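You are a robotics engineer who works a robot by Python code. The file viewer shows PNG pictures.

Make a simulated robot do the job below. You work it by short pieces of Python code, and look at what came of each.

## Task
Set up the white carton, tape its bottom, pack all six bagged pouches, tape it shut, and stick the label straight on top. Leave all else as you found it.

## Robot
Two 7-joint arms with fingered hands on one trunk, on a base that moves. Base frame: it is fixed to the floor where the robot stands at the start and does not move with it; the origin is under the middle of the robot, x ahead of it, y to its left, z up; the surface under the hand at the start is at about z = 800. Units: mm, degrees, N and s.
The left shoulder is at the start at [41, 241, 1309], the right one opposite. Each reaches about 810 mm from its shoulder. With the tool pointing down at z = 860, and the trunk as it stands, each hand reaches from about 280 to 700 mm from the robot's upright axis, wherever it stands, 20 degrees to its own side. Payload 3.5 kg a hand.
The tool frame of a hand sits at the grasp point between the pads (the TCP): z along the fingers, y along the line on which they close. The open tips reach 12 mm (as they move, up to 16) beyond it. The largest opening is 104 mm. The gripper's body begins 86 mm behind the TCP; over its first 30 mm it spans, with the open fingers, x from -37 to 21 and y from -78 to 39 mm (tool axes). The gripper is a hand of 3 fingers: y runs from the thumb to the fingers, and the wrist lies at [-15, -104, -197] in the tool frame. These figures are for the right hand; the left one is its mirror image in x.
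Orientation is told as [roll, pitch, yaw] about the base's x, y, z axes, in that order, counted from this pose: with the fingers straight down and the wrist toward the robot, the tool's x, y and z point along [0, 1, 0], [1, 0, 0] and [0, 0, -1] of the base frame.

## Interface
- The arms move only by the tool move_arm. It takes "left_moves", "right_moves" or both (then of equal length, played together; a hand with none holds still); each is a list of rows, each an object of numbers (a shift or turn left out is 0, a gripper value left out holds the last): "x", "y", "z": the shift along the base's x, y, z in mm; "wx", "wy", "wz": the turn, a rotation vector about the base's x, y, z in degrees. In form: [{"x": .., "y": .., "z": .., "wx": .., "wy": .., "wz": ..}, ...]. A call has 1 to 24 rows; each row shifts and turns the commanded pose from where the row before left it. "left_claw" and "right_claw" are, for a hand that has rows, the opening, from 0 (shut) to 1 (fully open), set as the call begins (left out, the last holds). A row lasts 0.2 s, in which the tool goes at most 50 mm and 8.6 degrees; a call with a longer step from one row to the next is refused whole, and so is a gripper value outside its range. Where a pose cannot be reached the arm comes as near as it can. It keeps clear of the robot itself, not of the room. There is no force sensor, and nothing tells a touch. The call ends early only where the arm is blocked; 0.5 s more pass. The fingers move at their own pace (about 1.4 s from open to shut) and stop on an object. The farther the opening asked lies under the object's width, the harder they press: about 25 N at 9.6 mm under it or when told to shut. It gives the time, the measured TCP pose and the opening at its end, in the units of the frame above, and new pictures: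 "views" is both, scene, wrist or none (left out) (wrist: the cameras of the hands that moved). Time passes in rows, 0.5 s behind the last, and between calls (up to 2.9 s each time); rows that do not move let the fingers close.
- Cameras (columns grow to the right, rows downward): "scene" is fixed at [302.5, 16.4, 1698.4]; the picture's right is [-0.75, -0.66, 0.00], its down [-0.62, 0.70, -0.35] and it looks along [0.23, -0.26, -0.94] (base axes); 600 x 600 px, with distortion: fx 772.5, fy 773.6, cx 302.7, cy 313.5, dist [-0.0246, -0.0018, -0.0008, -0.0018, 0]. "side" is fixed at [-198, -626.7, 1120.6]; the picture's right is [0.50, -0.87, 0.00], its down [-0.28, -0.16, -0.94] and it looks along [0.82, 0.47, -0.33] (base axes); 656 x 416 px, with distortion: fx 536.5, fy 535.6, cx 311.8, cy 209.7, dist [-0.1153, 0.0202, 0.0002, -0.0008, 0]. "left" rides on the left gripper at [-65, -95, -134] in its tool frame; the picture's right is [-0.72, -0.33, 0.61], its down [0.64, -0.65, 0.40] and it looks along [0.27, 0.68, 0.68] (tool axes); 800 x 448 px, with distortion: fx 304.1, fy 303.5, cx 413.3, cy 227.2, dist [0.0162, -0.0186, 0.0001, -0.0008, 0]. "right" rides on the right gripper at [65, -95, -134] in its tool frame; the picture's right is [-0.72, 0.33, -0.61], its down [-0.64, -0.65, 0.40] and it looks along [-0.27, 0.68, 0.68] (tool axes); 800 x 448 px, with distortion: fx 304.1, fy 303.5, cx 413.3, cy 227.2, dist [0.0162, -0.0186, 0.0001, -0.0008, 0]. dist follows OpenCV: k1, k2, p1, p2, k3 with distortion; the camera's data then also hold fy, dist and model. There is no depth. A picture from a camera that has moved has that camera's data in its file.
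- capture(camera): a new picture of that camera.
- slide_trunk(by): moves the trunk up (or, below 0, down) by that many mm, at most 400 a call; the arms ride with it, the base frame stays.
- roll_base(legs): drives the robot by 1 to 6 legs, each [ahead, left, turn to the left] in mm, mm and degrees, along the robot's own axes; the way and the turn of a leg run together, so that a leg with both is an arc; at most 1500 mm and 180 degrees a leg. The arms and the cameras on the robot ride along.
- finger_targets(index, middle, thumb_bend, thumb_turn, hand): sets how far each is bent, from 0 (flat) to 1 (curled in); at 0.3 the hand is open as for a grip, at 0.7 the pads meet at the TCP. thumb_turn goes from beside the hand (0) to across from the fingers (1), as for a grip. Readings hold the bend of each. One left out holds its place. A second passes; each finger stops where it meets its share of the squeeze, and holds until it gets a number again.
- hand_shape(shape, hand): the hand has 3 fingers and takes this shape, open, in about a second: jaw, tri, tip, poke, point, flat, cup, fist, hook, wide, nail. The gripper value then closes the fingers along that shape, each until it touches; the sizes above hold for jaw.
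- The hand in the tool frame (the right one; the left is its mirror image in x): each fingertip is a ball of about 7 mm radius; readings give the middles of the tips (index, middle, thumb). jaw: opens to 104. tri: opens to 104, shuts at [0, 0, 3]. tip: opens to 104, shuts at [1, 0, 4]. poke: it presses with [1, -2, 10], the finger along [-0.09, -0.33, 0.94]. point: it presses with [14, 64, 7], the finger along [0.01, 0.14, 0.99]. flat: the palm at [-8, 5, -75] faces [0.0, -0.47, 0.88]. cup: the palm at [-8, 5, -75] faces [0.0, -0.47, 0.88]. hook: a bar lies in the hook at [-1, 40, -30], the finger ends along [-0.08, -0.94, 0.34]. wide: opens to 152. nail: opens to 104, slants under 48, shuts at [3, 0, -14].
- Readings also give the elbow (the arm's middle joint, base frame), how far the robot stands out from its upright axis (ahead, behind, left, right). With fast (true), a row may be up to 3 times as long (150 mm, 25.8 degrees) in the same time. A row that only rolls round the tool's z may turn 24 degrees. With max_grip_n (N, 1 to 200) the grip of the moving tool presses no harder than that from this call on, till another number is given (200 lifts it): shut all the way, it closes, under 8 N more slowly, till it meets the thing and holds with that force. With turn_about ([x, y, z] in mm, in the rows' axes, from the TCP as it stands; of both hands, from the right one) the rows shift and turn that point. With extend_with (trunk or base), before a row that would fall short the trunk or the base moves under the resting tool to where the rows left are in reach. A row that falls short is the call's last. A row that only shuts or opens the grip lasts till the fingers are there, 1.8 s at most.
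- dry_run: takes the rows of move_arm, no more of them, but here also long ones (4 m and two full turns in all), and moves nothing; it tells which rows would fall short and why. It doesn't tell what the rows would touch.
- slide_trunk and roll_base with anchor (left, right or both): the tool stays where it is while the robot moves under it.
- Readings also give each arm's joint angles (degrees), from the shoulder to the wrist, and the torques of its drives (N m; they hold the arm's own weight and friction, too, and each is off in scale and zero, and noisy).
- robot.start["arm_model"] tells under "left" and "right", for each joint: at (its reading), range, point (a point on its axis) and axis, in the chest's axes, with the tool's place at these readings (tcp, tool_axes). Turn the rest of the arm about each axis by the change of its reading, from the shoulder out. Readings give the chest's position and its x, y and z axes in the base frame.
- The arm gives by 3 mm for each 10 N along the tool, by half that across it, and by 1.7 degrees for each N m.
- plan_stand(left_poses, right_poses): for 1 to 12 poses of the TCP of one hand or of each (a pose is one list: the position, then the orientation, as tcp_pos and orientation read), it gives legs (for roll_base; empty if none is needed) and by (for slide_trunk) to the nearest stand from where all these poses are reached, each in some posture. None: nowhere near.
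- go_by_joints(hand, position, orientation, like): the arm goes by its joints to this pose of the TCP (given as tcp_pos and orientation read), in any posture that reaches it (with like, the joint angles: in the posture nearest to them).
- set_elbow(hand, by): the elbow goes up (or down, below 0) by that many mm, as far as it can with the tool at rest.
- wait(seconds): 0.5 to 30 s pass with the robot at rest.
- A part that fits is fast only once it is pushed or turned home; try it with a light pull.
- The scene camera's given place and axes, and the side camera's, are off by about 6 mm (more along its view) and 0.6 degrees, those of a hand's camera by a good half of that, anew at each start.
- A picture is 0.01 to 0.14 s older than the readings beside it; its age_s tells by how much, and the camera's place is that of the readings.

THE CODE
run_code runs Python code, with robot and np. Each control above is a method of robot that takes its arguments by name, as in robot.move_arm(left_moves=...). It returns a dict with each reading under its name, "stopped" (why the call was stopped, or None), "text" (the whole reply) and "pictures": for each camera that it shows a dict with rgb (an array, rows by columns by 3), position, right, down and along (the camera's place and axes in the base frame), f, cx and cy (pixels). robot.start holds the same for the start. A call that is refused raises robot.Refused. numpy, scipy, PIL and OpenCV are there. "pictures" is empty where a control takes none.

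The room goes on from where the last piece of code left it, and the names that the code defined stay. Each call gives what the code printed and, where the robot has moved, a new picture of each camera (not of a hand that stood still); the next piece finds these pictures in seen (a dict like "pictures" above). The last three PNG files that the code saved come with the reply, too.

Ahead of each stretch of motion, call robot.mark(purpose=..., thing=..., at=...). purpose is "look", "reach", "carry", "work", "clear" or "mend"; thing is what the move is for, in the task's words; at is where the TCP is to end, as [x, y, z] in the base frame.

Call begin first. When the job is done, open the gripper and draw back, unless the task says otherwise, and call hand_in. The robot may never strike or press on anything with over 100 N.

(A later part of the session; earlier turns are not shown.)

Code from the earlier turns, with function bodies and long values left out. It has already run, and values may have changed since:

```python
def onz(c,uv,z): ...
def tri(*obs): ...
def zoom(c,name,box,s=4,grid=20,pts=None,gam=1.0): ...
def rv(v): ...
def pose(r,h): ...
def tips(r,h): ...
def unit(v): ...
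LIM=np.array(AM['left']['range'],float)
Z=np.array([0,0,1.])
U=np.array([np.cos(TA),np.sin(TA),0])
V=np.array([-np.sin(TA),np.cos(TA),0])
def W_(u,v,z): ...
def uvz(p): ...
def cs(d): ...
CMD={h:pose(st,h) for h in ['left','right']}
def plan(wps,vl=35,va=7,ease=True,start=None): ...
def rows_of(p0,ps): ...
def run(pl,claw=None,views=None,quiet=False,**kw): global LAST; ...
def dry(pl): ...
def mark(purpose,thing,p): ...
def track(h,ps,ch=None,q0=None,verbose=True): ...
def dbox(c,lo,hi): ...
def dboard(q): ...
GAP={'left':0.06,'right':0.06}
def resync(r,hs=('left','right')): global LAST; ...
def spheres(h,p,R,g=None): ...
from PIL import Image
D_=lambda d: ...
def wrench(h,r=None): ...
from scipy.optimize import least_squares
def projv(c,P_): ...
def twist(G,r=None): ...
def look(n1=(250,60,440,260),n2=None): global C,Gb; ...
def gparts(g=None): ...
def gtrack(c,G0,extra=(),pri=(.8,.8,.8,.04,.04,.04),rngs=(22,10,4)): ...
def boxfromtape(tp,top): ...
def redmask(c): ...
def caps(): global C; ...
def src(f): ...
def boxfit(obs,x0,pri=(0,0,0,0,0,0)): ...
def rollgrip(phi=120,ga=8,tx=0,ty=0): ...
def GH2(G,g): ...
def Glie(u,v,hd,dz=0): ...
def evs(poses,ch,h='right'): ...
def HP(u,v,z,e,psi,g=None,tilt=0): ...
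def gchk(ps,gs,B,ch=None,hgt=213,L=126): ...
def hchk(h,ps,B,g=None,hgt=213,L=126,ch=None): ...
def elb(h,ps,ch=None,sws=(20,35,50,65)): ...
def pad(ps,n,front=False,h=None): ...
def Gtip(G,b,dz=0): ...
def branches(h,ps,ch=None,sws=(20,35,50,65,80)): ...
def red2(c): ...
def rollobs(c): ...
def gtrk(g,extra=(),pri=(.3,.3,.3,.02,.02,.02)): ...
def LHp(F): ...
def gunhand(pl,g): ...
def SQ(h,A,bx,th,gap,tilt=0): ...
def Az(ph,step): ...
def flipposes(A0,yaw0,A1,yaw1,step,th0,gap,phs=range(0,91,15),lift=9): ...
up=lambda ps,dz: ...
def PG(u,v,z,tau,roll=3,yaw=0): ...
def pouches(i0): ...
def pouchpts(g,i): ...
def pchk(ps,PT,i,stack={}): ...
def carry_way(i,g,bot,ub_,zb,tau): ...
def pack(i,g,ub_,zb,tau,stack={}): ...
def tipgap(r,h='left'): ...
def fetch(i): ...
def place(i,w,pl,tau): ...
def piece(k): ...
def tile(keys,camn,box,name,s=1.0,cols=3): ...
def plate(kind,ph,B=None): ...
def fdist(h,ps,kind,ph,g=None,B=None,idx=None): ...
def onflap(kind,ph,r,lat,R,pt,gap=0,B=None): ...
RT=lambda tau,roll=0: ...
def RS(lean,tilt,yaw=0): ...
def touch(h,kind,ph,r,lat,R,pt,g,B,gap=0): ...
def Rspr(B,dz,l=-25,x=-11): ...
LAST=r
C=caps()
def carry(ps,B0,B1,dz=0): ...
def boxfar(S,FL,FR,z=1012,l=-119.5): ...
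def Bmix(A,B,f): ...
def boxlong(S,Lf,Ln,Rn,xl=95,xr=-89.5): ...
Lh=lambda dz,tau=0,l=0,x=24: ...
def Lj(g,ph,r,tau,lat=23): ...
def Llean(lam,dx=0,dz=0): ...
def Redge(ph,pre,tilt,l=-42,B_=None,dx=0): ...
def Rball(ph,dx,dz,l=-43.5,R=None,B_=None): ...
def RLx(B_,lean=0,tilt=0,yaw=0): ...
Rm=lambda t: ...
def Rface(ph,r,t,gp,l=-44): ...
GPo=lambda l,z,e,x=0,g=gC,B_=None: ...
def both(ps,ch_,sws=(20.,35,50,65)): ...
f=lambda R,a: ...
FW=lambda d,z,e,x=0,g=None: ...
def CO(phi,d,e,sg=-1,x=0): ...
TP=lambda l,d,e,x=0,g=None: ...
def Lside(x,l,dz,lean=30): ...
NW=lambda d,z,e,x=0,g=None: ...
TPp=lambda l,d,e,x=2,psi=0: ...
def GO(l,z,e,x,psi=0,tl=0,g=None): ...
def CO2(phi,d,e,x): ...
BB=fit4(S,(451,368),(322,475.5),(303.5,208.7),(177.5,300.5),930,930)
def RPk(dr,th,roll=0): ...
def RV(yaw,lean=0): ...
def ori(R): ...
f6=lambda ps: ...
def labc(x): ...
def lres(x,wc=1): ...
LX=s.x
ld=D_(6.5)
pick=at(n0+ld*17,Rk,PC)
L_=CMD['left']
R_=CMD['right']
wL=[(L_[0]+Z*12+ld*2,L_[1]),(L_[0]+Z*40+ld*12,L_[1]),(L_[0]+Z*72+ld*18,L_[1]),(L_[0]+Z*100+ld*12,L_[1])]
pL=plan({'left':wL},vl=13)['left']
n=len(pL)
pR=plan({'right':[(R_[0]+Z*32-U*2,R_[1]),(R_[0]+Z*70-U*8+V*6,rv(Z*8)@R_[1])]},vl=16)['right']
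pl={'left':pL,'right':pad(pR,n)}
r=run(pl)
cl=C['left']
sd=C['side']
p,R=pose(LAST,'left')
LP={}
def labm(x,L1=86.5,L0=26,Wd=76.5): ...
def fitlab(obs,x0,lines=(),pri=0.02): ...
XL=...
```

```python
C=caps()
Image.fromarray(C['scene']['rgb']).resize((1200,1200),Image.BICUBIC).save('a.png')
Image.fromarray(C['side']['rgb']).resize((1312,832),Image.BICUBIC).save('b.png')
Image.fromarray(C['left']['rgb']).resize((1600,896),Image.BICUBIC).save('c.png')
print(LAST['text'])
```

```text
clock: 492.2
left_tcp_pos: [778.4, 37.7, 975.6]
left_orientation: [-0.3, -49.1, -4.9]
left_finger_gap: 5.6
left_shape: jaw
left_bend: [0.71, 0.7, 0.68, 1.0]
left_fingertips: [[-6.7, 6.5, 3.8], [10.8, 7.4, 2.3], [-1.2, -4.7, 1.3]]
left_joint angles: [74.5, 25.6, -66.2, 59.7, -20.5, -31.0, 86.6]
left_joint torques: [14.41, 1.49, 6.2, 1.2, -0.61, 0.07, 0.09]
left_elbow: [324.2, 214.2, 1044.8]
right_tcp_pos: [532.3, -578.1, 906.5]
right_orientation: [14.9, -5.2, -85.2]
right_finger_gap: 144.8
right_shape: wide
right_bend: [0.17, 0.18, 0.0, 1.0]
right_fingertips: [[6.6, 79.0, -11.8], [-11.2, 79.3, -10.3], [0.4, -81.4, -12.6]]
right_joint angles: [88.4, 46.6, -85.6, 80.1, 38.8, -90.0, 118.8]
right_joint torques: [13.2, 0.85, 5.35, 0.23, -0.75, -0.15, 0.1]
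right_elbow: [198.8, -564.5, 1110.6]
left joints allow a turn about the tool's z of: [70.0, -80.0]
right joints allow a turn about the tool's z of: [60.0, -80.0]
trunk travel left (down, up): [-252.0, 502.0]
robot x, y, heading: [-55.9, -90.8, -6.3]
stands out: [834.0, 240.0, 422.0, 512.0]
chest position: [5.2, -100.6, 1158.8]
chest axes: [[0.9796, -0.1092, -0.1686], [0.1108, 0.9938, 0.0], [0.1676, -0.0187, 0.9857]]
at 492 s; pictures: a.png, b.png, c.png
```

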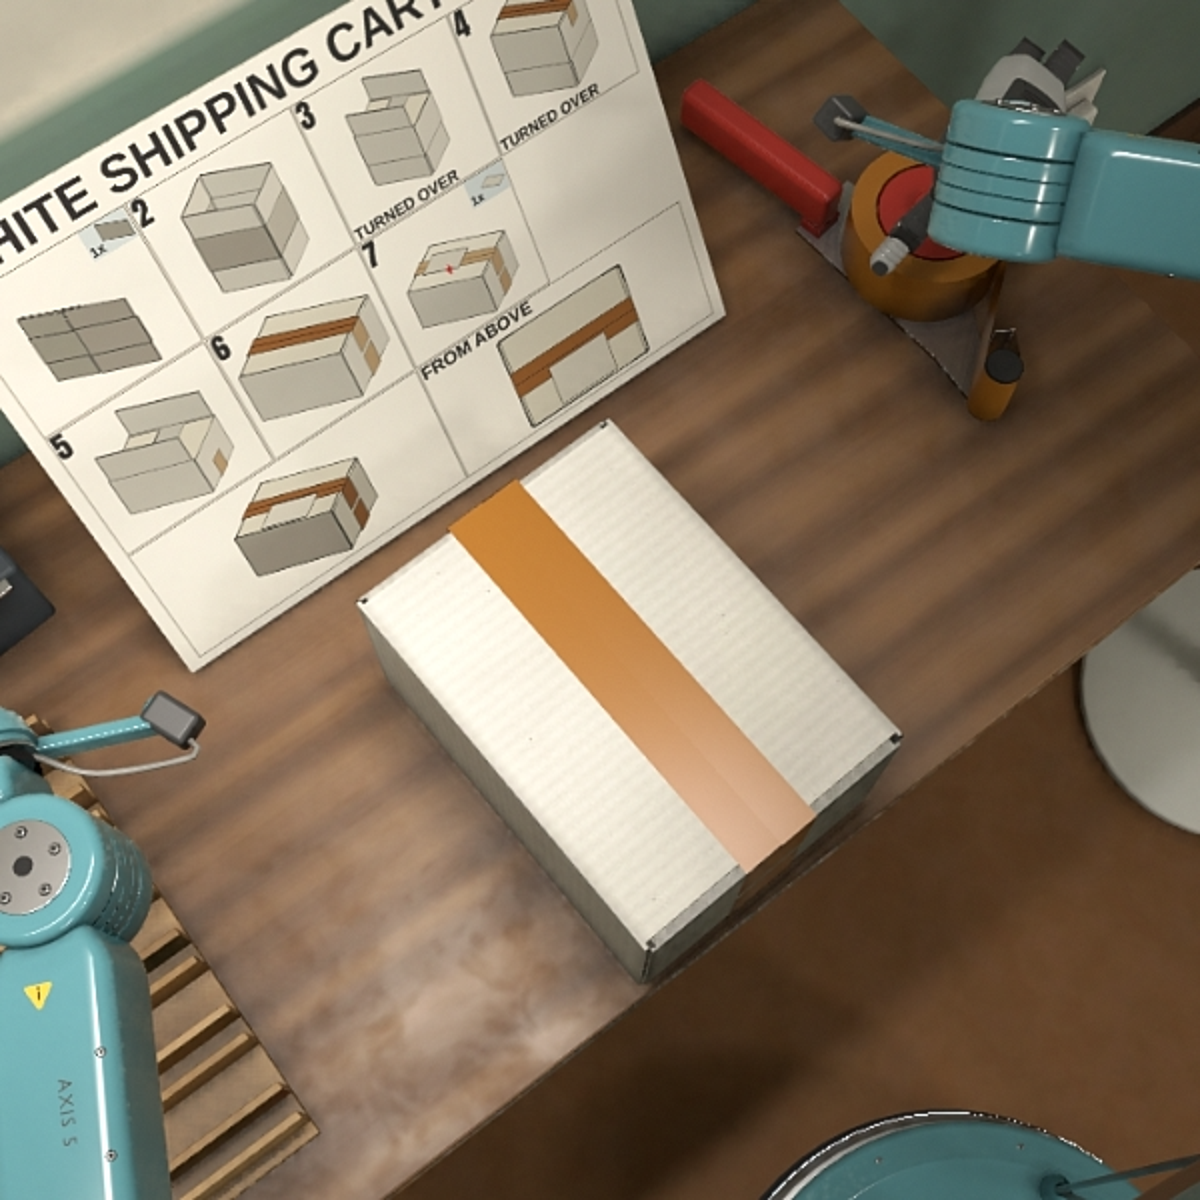

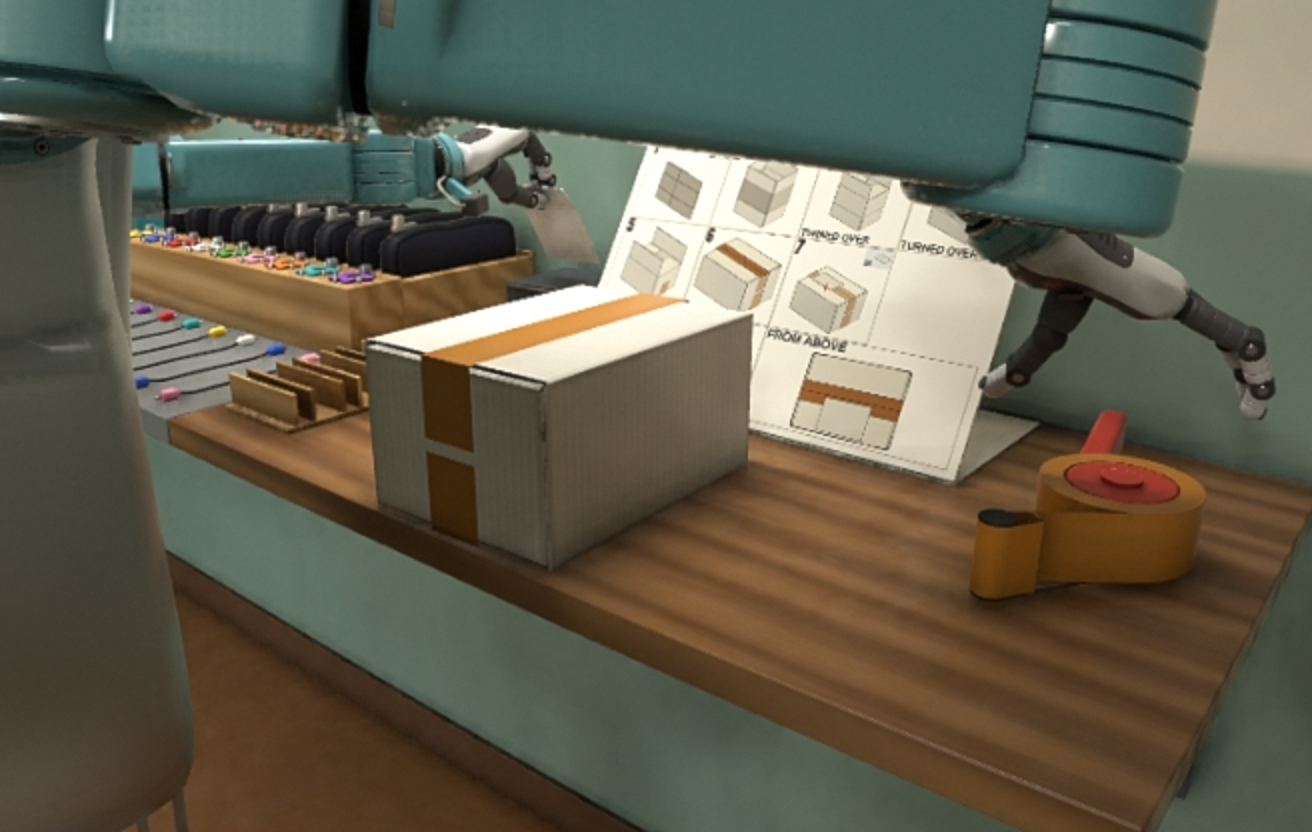

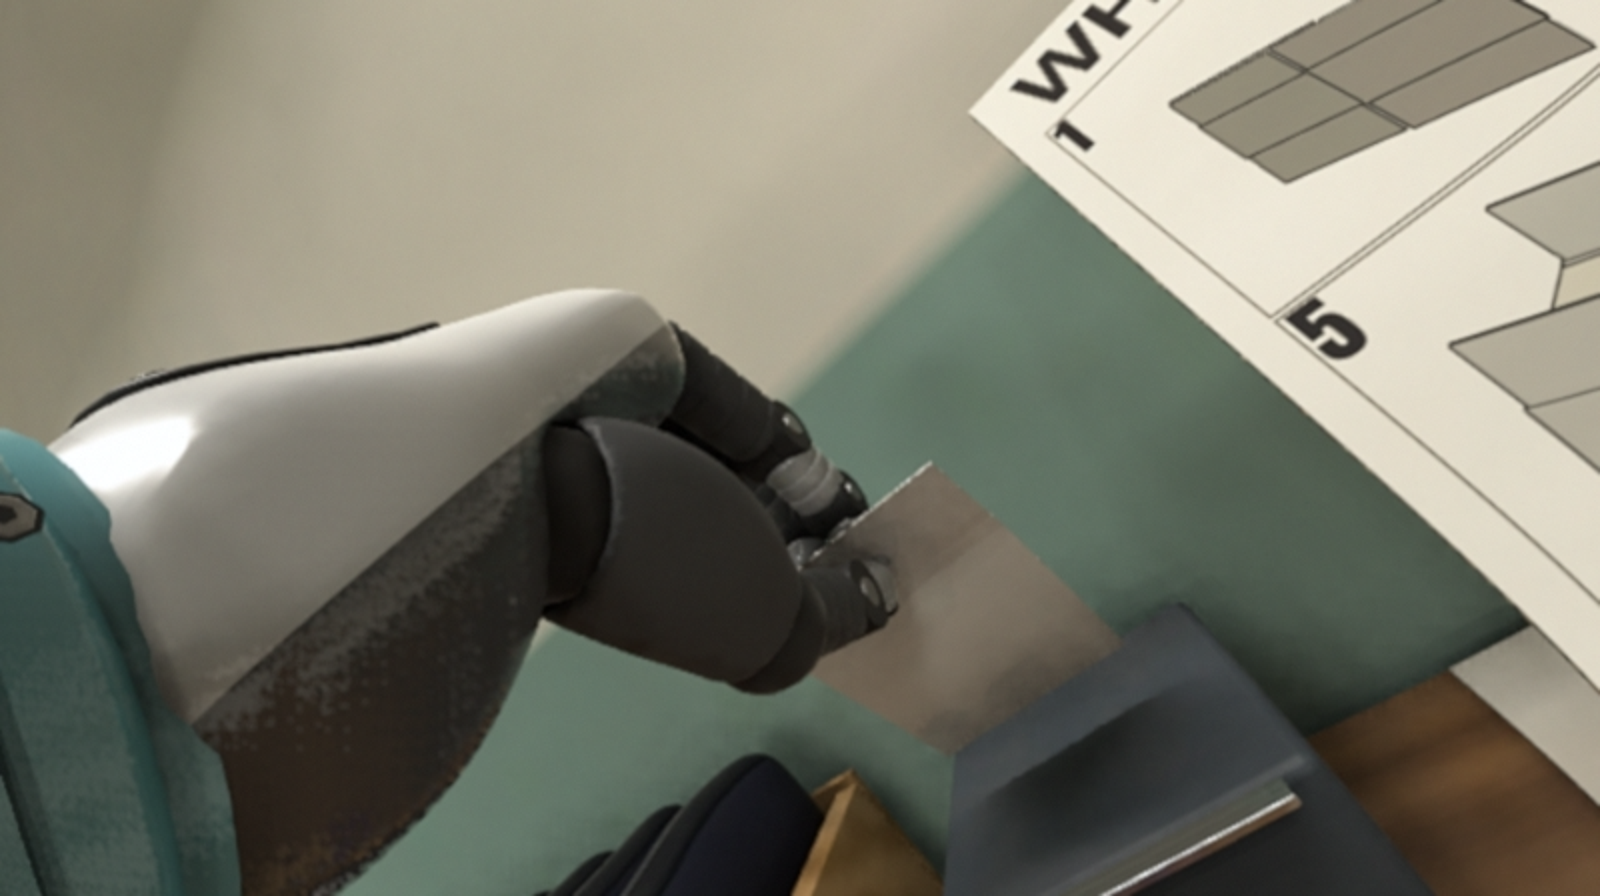

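```python
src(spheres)
cS=C['scene']
zoom(cS,'a.png',(160,190,470,500),4,20,pts=np.array([BB.P(sx*87.5,sl*121,0) for sx in (-1,1) for sl in (-1,1)]))
HD=BB.yaw-78.5
print(HD, D_(HD), -BB.y)
m=labm(XL)
for th in (35,40,45,50,55):
    R=RPk(HD,th)
    hc=(m['HR']+m['HL'])/2
    p=BB.P(44.5,30,3)-R@hc
    c,rad=spheres('left',p,R,0.0)
    d=dbox(BB.loc(c),(-89,-122,-129),(89,122,0))-rad
    print(th,BB.loc(p[None]).round(1),np.sort(d)[:5].round(1), [ (R.T@(c[i]-p)).round().tolist() for i in np.argsort(d)[:3]])
```

```text
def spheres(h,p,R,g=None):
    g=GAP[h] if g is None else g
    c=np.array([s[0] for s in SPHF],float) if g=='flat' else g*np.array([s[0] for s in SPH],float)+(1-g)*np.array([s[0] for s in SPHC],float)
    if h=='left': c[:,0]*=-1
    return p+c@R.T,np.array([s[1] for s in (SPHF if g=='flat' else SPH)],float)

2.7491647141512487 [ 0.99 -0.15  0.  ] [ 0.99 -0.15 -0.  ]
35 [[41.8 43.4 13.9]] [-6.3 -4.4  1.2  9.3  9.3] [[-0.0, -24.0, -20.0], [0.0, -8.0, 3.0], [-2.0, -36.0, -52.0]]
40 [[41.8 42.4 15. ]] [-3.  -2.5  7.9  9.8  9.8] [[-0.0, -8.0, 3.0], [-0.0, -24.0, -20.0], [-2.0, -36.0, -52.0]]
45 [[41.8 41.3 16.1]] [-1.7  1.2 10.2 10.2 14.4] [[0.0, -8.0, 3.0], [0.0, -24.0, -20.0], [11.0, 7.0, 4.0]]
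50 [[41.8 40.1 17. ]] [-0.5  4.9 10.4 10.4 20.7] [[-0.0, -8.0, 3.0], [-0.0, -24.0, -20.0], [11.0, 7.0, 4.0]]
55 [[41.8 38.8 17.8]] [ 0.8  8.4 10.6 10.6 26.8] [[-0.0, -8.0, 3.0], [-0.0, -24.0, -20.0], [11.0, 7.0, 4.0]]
at 492 s; pictures: a.png
```

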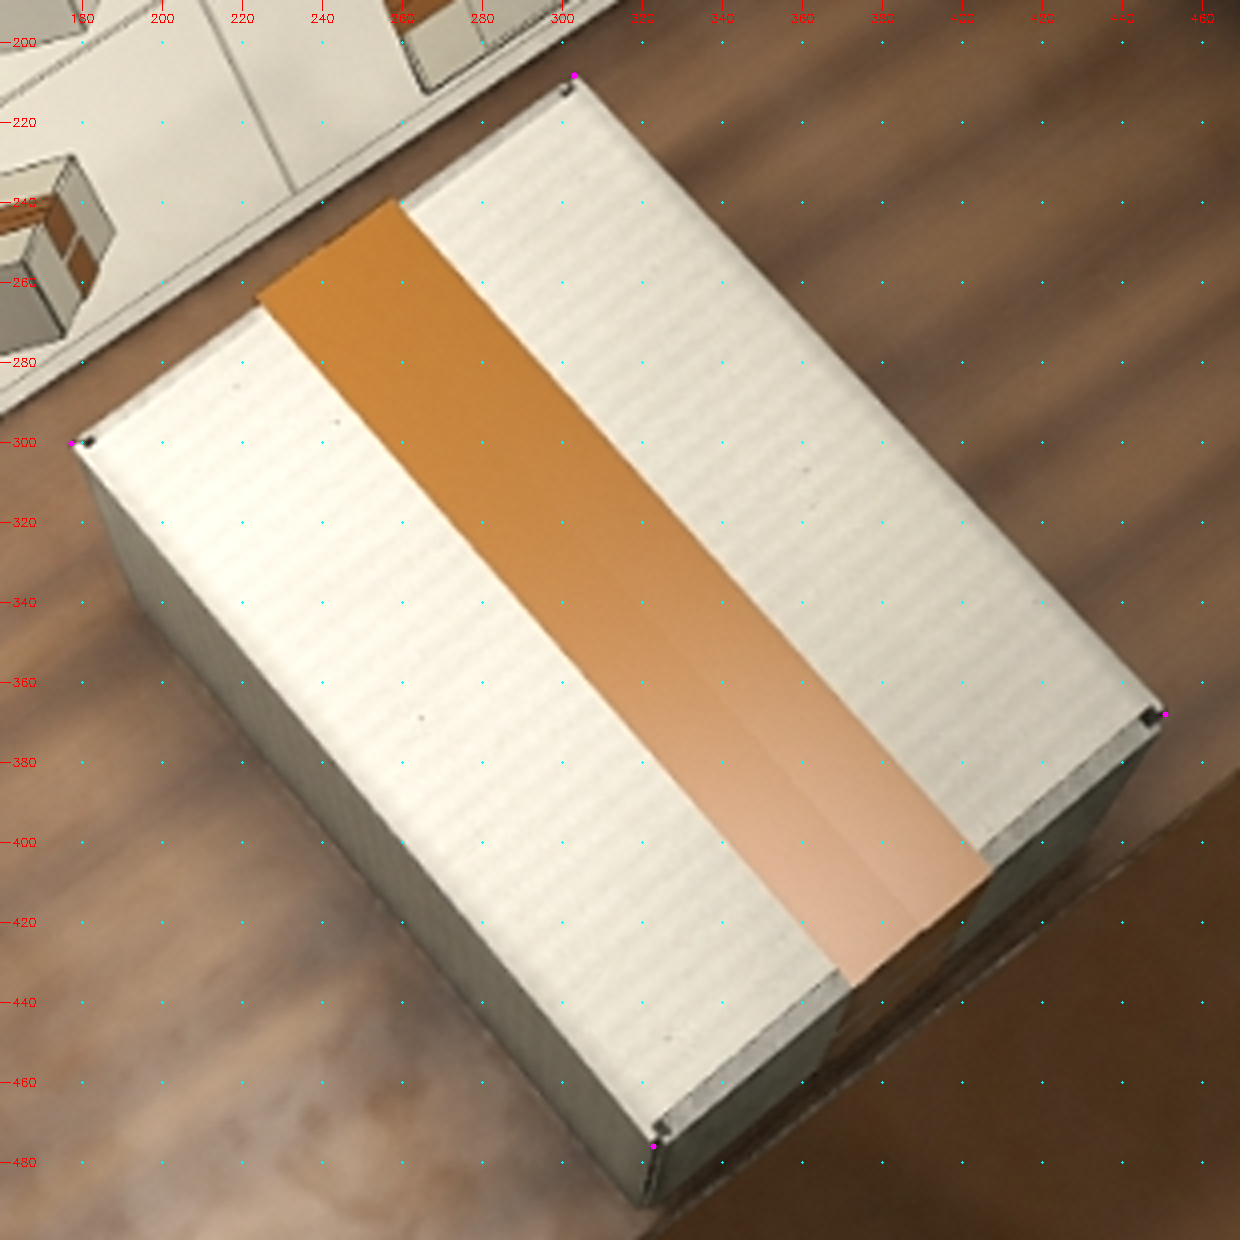

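```python
GAP['left']=0.0
Rh=RPk(HD,43)
fc=(m['FR']+m['FL'])/2
ph=BB.P(44.5,-54,20)-Rh@fc
print(uvz(ph),BB.loc(ph[None]))
p0_,R0_=CMD['left']
wp=[(W_(660,178,1022),RPk(6,41.5)),(W_(560,75,1046),RPk(4.5,42)),(ph,Rh)]
pl=plan({'left':wp},vl=38,va=7)
print(len(pl['left']))
track('left',pl['left']);hchk('left',pl['left'],BB,0.0,hgt=129,L=122)
o=[]
for p,R in pl['left']:
    q=np.array([p+R@m[k] for k in m]);o.append((int(dboard(uvz(q)).min()),int(dbox(BB.loc(q),(-89,-122,-129),(89,122,0)).min())))
print(o)
dry(pl)
```

```text
[ 484.99  -57.34 1034.36] [[ 41.18   6.09 104.36]]
12
left [(70, 53, 9), (70, 58, 13), (70, 50, 10), (70, 41, 9), (70, 33, 7), (70, 27, 7), (70, 23, 7), (70, 19, 6), (70, 17, 6), (70, 17, 5), (70, 14, 6), (70, 12, 3)] [  70.   14.  -78.  125.  -20. -102.   72.]
left box [110, 119, 125, 127, 122, 115, 111, 110, 102, 94, 90, 86] body 63 table 170 board 96
[(71, 215), (68, 199), (64, 183), (72, 169), (82, 140), (102, 104), (123, 69), (142, 42), (159, 30), (173, 27), (185, 23), (190, 19)]
every row is in reach
left fingertips at the last pose, as now bent (base frame): [[470.0, -160.0, 1032.0], [473.0, -144.0, 1034.0], [462.0, -154.0, 1026.0]]
at 492 s; pictures: scene, side
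```

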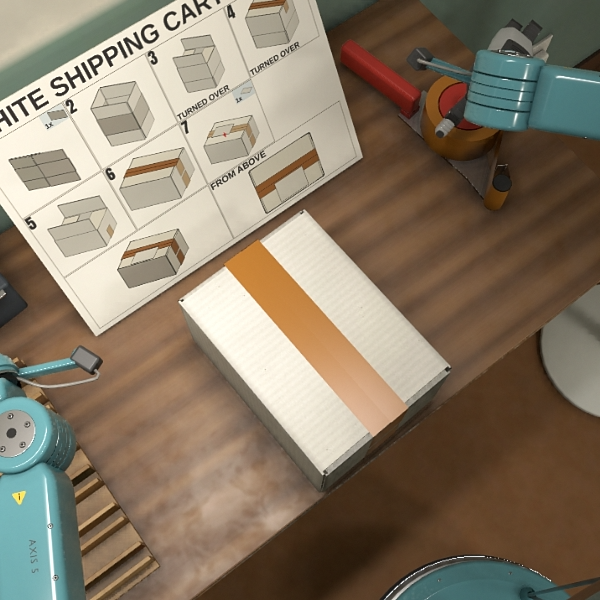

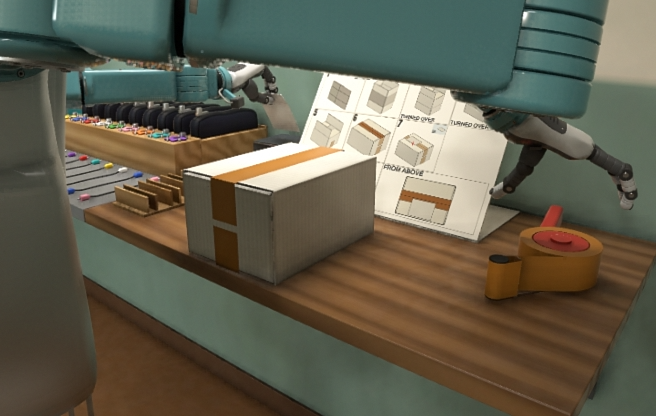

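```python
hc=(m['HR']+m['HL'])/2
R45=RPk(HD,46)
pflat=BB.P(44.5,30,4)-R45@hc
pw=pflat+BB.y*25+Z*22
pw2=pflat+BB.y*30+Z*70+BB.x*60
full=pl['left']+plan({'left':[(pflat,R45),(pw,R45),(pw2,R45)]},vl=30,start={'left':pl['left'][-1]})['left']
track('left',full);hchk('left',full,BB,0.0,hgt=129,L=122)
r=robot.dry_run(left_moves=rows_of(CMD['left'],full));print(r['text'])
print(LIM)
```

```text
left [(70, 53, 9), (70, 58, 13), (70, 50, 10), (70, 41, 9), (70, 33, 7), (70, 27, 7), (70, 23, 7), (70, 19, 6), (70, 17, 6), (70, 17, 5), (70, 14, 6), (70, 12, 3), (70, 14, 2), (70, 15, 3), (70, 14, 2), (70, 10, 3), (70, 5, 5), (70, 4, 4), (70, 3, 5), (70, 0, 3)] [  66.   25.  -80.  143.  -22. -111.   71.]
left box [110, 119, 125, 127, 122, 115, 111, 110, 102, 94, 90, 86, 59, 21, 3, 2, 24, 43, 61, 71] body 13 table 131 board 96
every row is in reach
left fingertips at the last pose, as now bent (base frame): [[415.0, -90.0, 1015.0], [418.0, -75.0, 1016.0], [407.0, -84.0, 1009.0]]
[[ -66.  170.]
 [ -23.  147.]
 [-147.  147.]
 [   2.  144.]
 [-164.  164.]
 [-115.  115.]
 [-172.  172.]]
at 492 s; pictures: scene, side
```

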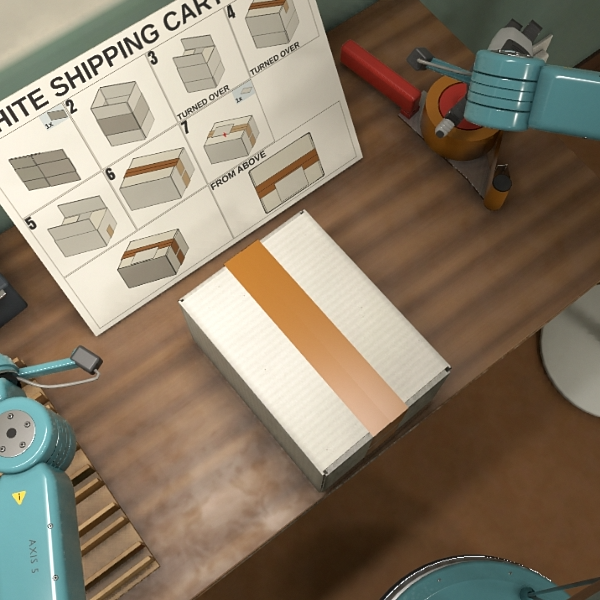

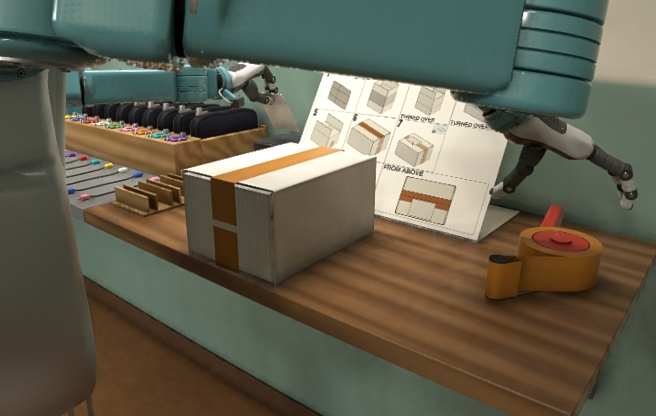

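```python
mark('carry','label',ph)
r=run(pl)
C=caps()
p,R=pose(LAST,'left')
P_=np.array([p+R@m[k] for k in m])
zoom(C['scene'],'a.png',(150,230,390,470),5,20,pts=P_)
zoom(C['side'],'b.png',(130,40,400,220),4,20,pts=P_)
zoom(C['left'],'c.png',(330,180,650,448),4,20,pts=P_)
```

```text
left uvz [ 486.89  -55.75 1032.2 ] xyz [ 466.  -151.7 1032.2] err [ 2.18  1.18 -2.16] [0.05 0.3  0.15] gap 3.0 q [71, 15, -79, 124, -19, -102, 73]
at 495 s; pictures: scene, left, side, a.png, b.png, c.png
```

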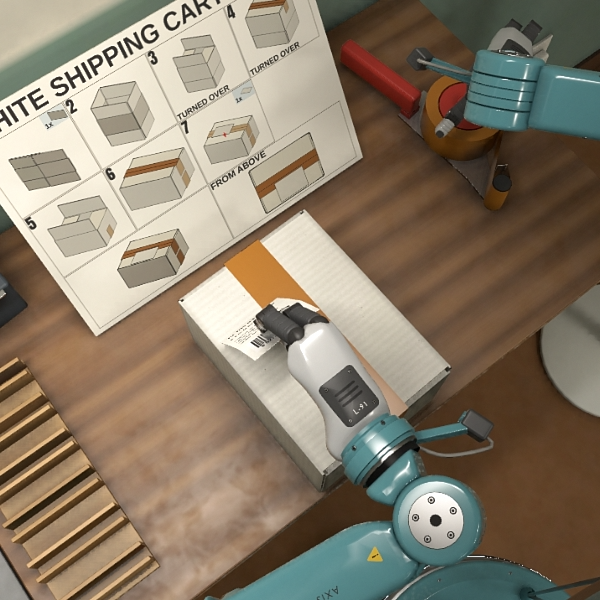

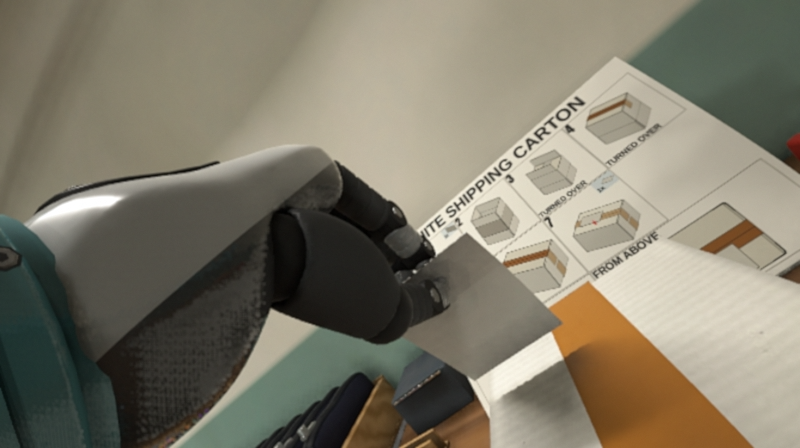

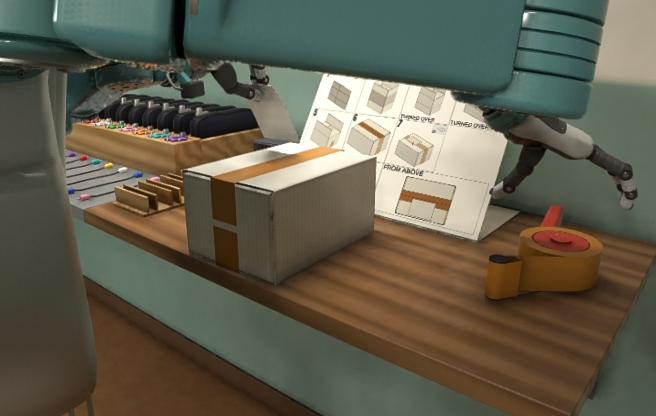

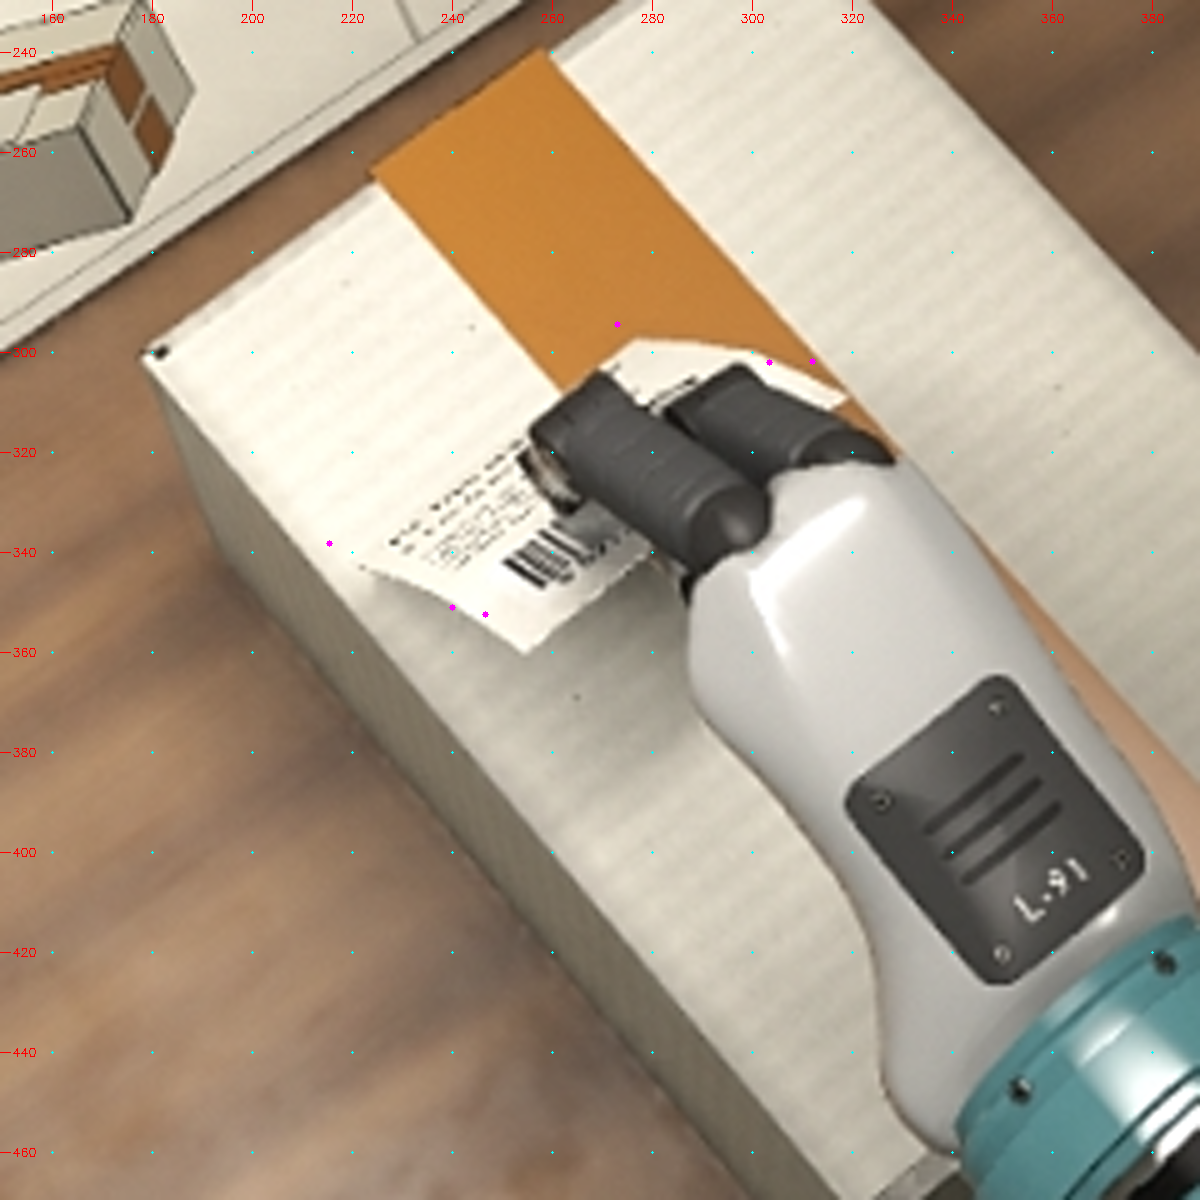

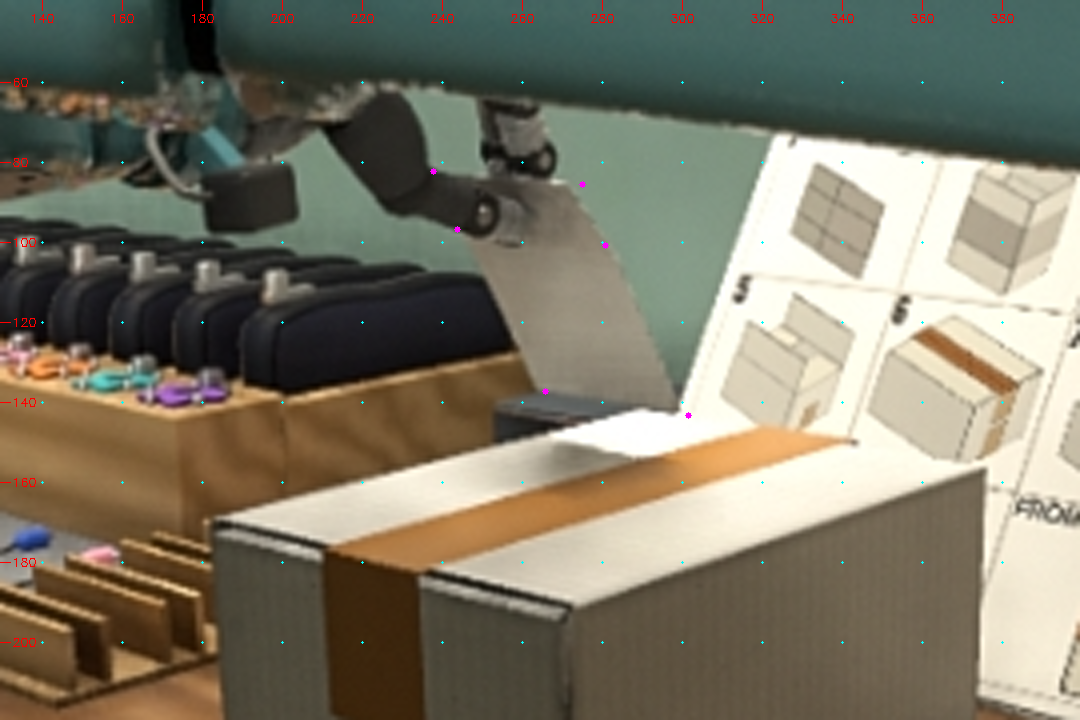

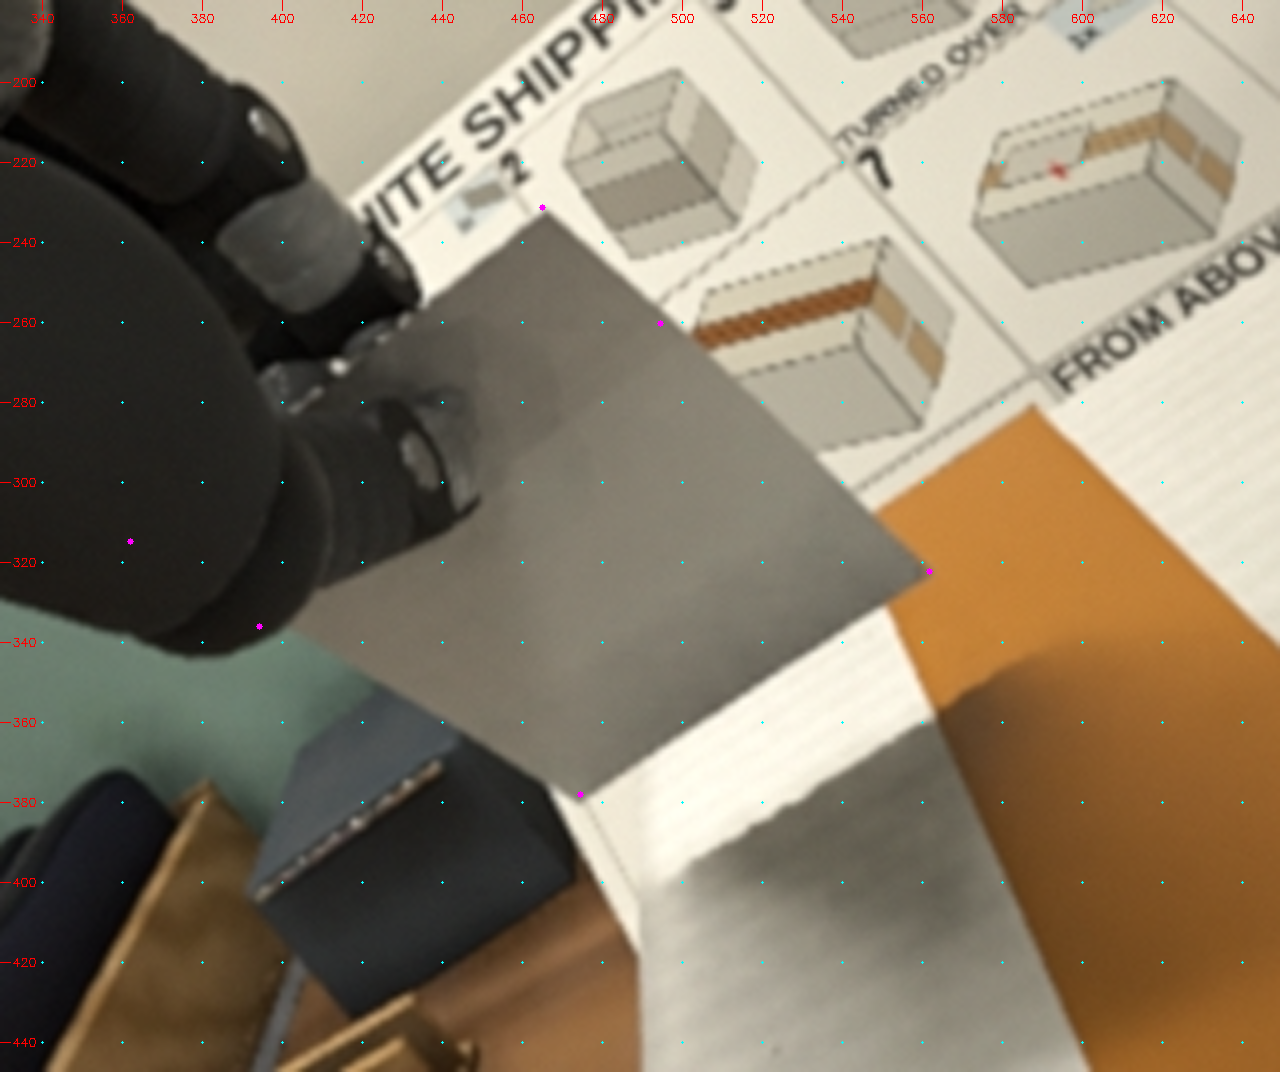

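```python
zoom(C['scene'],'a.png',(210,285,330,370),10,10,gam=2.0)
zoom(C['side'],'b.png',(220,65,320,160),10,10)
cS,cD,cL=C['scene'],C['side'],C['left']
for k,a_,b_ in [('FL',(221.5,343),(264,138)),('FR',(277,297.3),(299.5,142.5)),('NR',(319,309),(272,85.5))]:
    t_=tri((cS,a_),(cD,b_));print(k,t_, BB.loc(np.array(t_[0] if isinstance(t_,tuple) else t_)[None]).round(1))
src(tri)
```

```text
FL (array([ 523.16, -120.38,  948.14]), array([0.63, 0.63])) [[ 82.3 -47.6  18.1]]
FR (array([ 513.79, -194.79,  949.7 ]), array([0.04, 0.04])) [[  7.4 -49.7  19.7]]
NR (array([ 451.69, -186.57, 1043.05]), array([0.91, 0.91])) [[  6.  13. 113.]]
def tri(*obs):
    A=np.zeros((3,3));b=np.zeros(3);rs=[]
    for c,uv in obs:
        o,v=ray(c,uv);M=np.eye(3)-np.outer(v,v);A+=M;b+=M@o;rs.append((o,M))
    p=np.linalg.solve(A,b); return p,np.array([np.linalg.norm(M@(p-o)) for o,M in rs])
at 495 s; pictures: a.png, b.png
```

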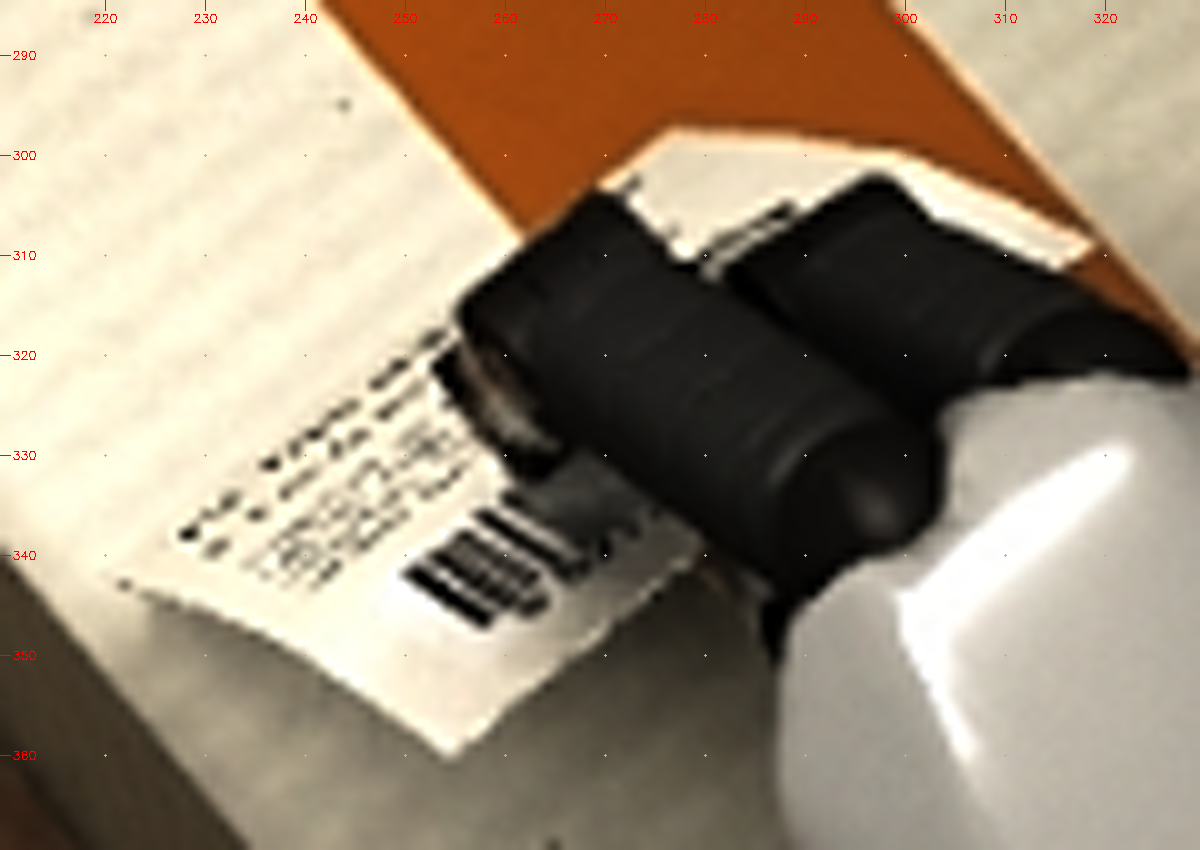

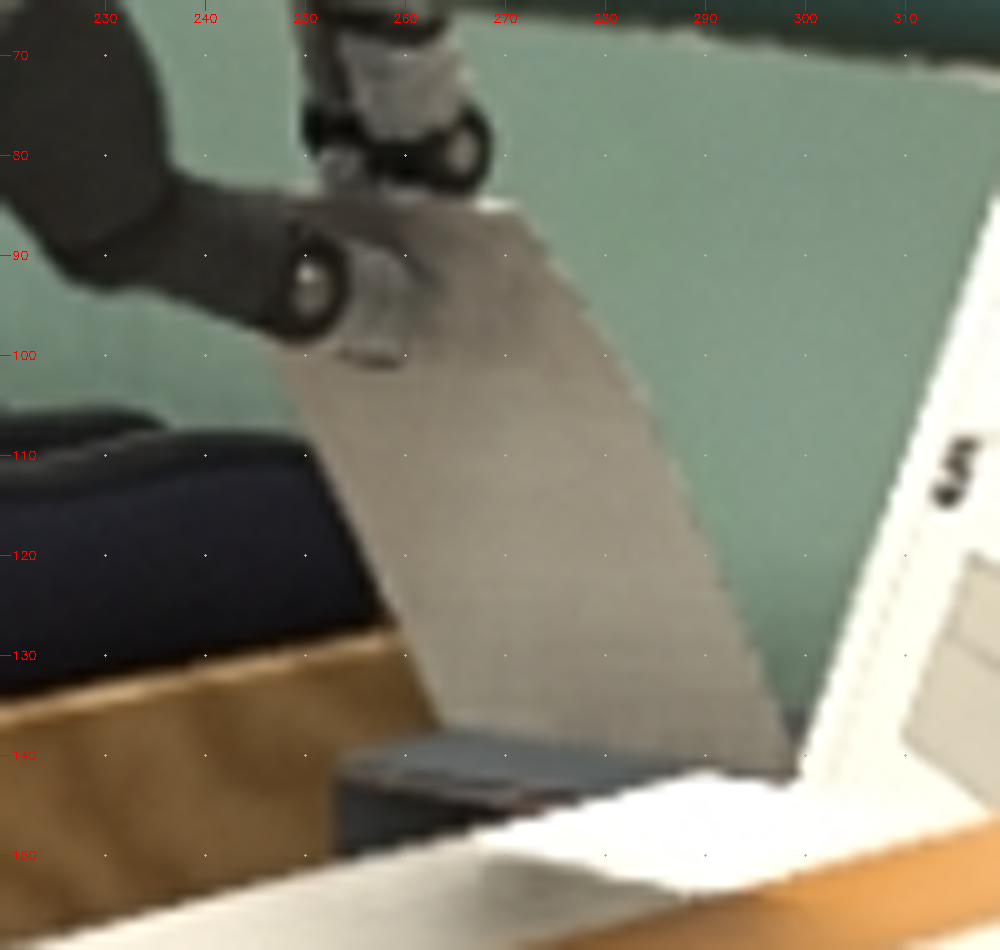

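```python
def sheet(x,n=8):
    # x: far centre (x,l,dz), yaw, roll, slope far, slope near, curvature bulge, length, width
    c=BB.P(*x[:3]);Rr=rv(Z*x[3])@rv(BB.y*x[4]);ax=Rr@BB.x;al=Rr@BB.y;nz=Rr@Z
    s=(np.arange(n)+.5)/n;an=np.radians(x[5]+(x[6]-x[5])*s**2+x[7]*s*(1-s))
    st=np.r_[[np.zeros(3)],np.cumsum((np.cos(an)[:,None]*al+np.sin(an)[:,None]*nz)*x[8]/n,0)]+c
    return st+ax*x[9]/2,st-ax*x[9]/2
def pld(P2,q):
    a,b=P2[:-1],P2[1:];d=b-a;t=np.clip(((q-a)*d).sum(1)/(d*d).sum(1),0,1);e=a+t[:,None]*d-q;i=np.argmin((e*e).sum(1))
    return (e[i,0]*d[i,1]-e[i,1]*d[i,0])/np.linalg.norm(d[i])
def fs(x):
    Lf,Rt=sheet(x);o=[]
    for c,P3,q in [(cS,Lf[0],(221.3,342.8)),(cS,Rt[0],(276.7,297.1)),(cS,Rt[-1],(319.3,308.8)),(cS,Lf[-1],(254.7,360.7)),(cD,Rt[0],(299.2,142.8)),(cD,Lf[0],(263.8,137.5)),(cD,Rt[-1],(271.1,84.8))]:
        o+=list(projv(c,P3[None])[0]-q)
    for c,E,q in [(cS,Rt,(289.5,297.8)),(cS,Rt,(300,299.7)),(cS,Rt,(309.5,303.5)),(cD,Rt,(278.5,94.5)),(cD,Rt,(283.5,102.5)),(cD,Rt,(289.5,116.5)),(cS,Lf,(238.5,348.7)),(cD,Lf,(251,110.5))]:
        o.append(pld(projv(c,E),np.array(q)))
    return np.array(o)
s_=least_squares(fs,[44.8,-48.6,19,0,0,60,45,0,113,75]);XS=s_.x;print(XS.round(2),np.abs(s_.fun).max().round(2),np.sqrt((s_.fun**2).mean()).round(2))
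Lf,Rt=sheet(XS);print(BB.loc(Lf).round(1));print(BB.loc(Rt).round(1))
# box edges, measured the same way
for nm,q in [('FLc',(177.7,300.3)),('NLc',(322.5,475.5)),('FRc',(303,208.7)),('NRc',(450.5,368)),('tapeFL',(223.5,263.7)),('tapeNL',(372.5,437)),('tapeFR',(258,239)),('tapeNR',(408,407))]:
    print(nm,BB.loc(onz(cS,q,930)[None]).round(1))
print(BB.loc(tips(LAST,'left')).round(1),BB.loc(pose(LAST,'left')[0][None]).round(1))
```

```text
[ 45.13 -48.71  19.09   1.38   0.63  59.4   36.77  26.36 114.76  75.66] 0.47 0.3
[[ 82.9 -47.8  18.7]
 [ 82.9 -40.8  31.2]
 [ 82.9 -34.2  43.9]
 [ 82.9 -27.7  56.7]
 [ 82.9 -20.8  69.3]
 [ 82.8 -13.4  81.6]
 [ 82.7  -5.   93.2]
 [ 82.6   4.5 104. ]
 [ 82.5  15.3 113.4]]
[[  7.3 -49.6  19.5]
 [  7.3 -42.6  32. ]
 [  7.3 -36.   44.8]
 [  7.2 -29.5  57.5]
 [  7.2 -22.7  70.2]
 [  7.2 -15.2  82.4]
 [  7.1  -6.8  94.1]
 [  7.    2.7 104.8]
 [  6.8  13.5 114.2]]
FLc [[  87.3 -120.9    0. ]]
NLc [[ 87.4 120.4   0. ]]
FRc [[ -87.1 -120.6    0. ]]
NRc [[-87.3 120.7   0. ]]
tapeFL [[  23.2 -123.7    0. ]]
tapeNL [[ 23.6 123.1   0. ]]
tapeFR [[ -24.5 -123.2    0. ]]
tapeNR [[-25.  123.1   0. ]]
[[ 36.   -3.1 104.3]
 [ 53.7  -2.  104.9]
 [ 43.    6.   97.8]] [[ 42.7   4.1 102.2]]
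at 495 s; pictures: none, as the robot has not moved
```

```python
from scipy.optimize import minimize
def elast(h,th0,Lg,L=96.,n=16,x0=None):
    ds=L/n
    def zz(a): return h-np.cumsum(np.sin(a)*ds)
    def En(a):
        k=np.diff(np.r_[np.radians(th0),a]);w=np.ones(n);w[0]=2
        z=np.r_[h,zz(a)];return 100*(0.5*(w*k*k).sum()/ds+((z[1:]+z[:-1])/2).sum()*ds/Lg**3)
    s=minimize(En,np.full(n,np.radians(th0)) if x0 is None else x0,constraints={'type':'ineq','fun':lambda a:zz(a)/20},method='SLSQP',options={'maxiter':500,'ftol':1e-10})
    a=s.x;return a,(np.cos(a)*ds).sum(),zz(a)
for Lg in (55,60,65,70):
    a,D,z=elast(200,43,Lg);print(Lg,D.round(1),(200-z[-1]).round(1),np.degrees(a[[0,4,8,15]]).round())
cl=(Lf+Rt)/2;sgrid=np.linspace(0,XS[8],len(cl));cp=np.array([np.interp(96,sgrid,cl[:,i]) for i in range(3)]);print('clamp',BB.loc(cp[None]).round(1),'far',BB.loc(cl[:1]).round(1))
a=None;TAB=[]
for h in (82,76,70,62,54,46,38,30,24,19,15,12):
    a,D,z=elast(h,43,62,x0=a);TAB.append((h,D));print(h,D.round(1),np.degrees(a[[0,4,8,12,15]]).round(),z[[3,7,11,15]].round(1))
```

```text
55 46.1 83.5 [46. 59. 64. 67.]
60 50.3 81.3 [45. 56. 61. 63.]
65 53.7 79.2 [45. 54. 58. 60.]
70 56.5 77.3 [44. 52. 56. 57.]
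clamp [[ 44.8   0.6 101.1]] far [[ 45.1 -48.7  19.1]]
82 51.7 [45. 55. 60. 62. 62.] [63.8 43.6 22.7  1.6]
76 58.4 [44. 52. 54. 55. 54.] [58.3 39.1 19.5  0. ]
70 65.7 [44. 48. 48. 46. 46.] [52.8 34.9 17.3  0. ]
62 73.1 [43. 43. 40. 37. 36.] [45.4 29.3 14.1  0. ]
54 78.8 [43. 39. 34. 28. 26.] [38.  23.5 11.   0. ]
46 83.1 [42. 36. 27. 20. 18.] [30.6 17.7  7.8  0. ]
38 86.4 [42. 32. 21. 13. 10.] [23.1 11.9  4.6  0. ]
30 88.6 [42. 28. 15.  5.  2.] [15.7  6.2  1.5  0. ]
24 90.2 [41. 24. 10.  1.  0.] [10.4  2.7  0.2  0. ]
19 91.5 [40. 19.  5.  0.  0.] [6.3 0.9 0.  0. ]
15 92.5 [39. 14.  1.  0. -0.] [3.5 0.1 0.  0. ]
12 93.2 [38.  9. -0.  0. -0.] [1.6 0.  0.  0. ]
at 495 s; pictures: none, as the robot has not moved
```

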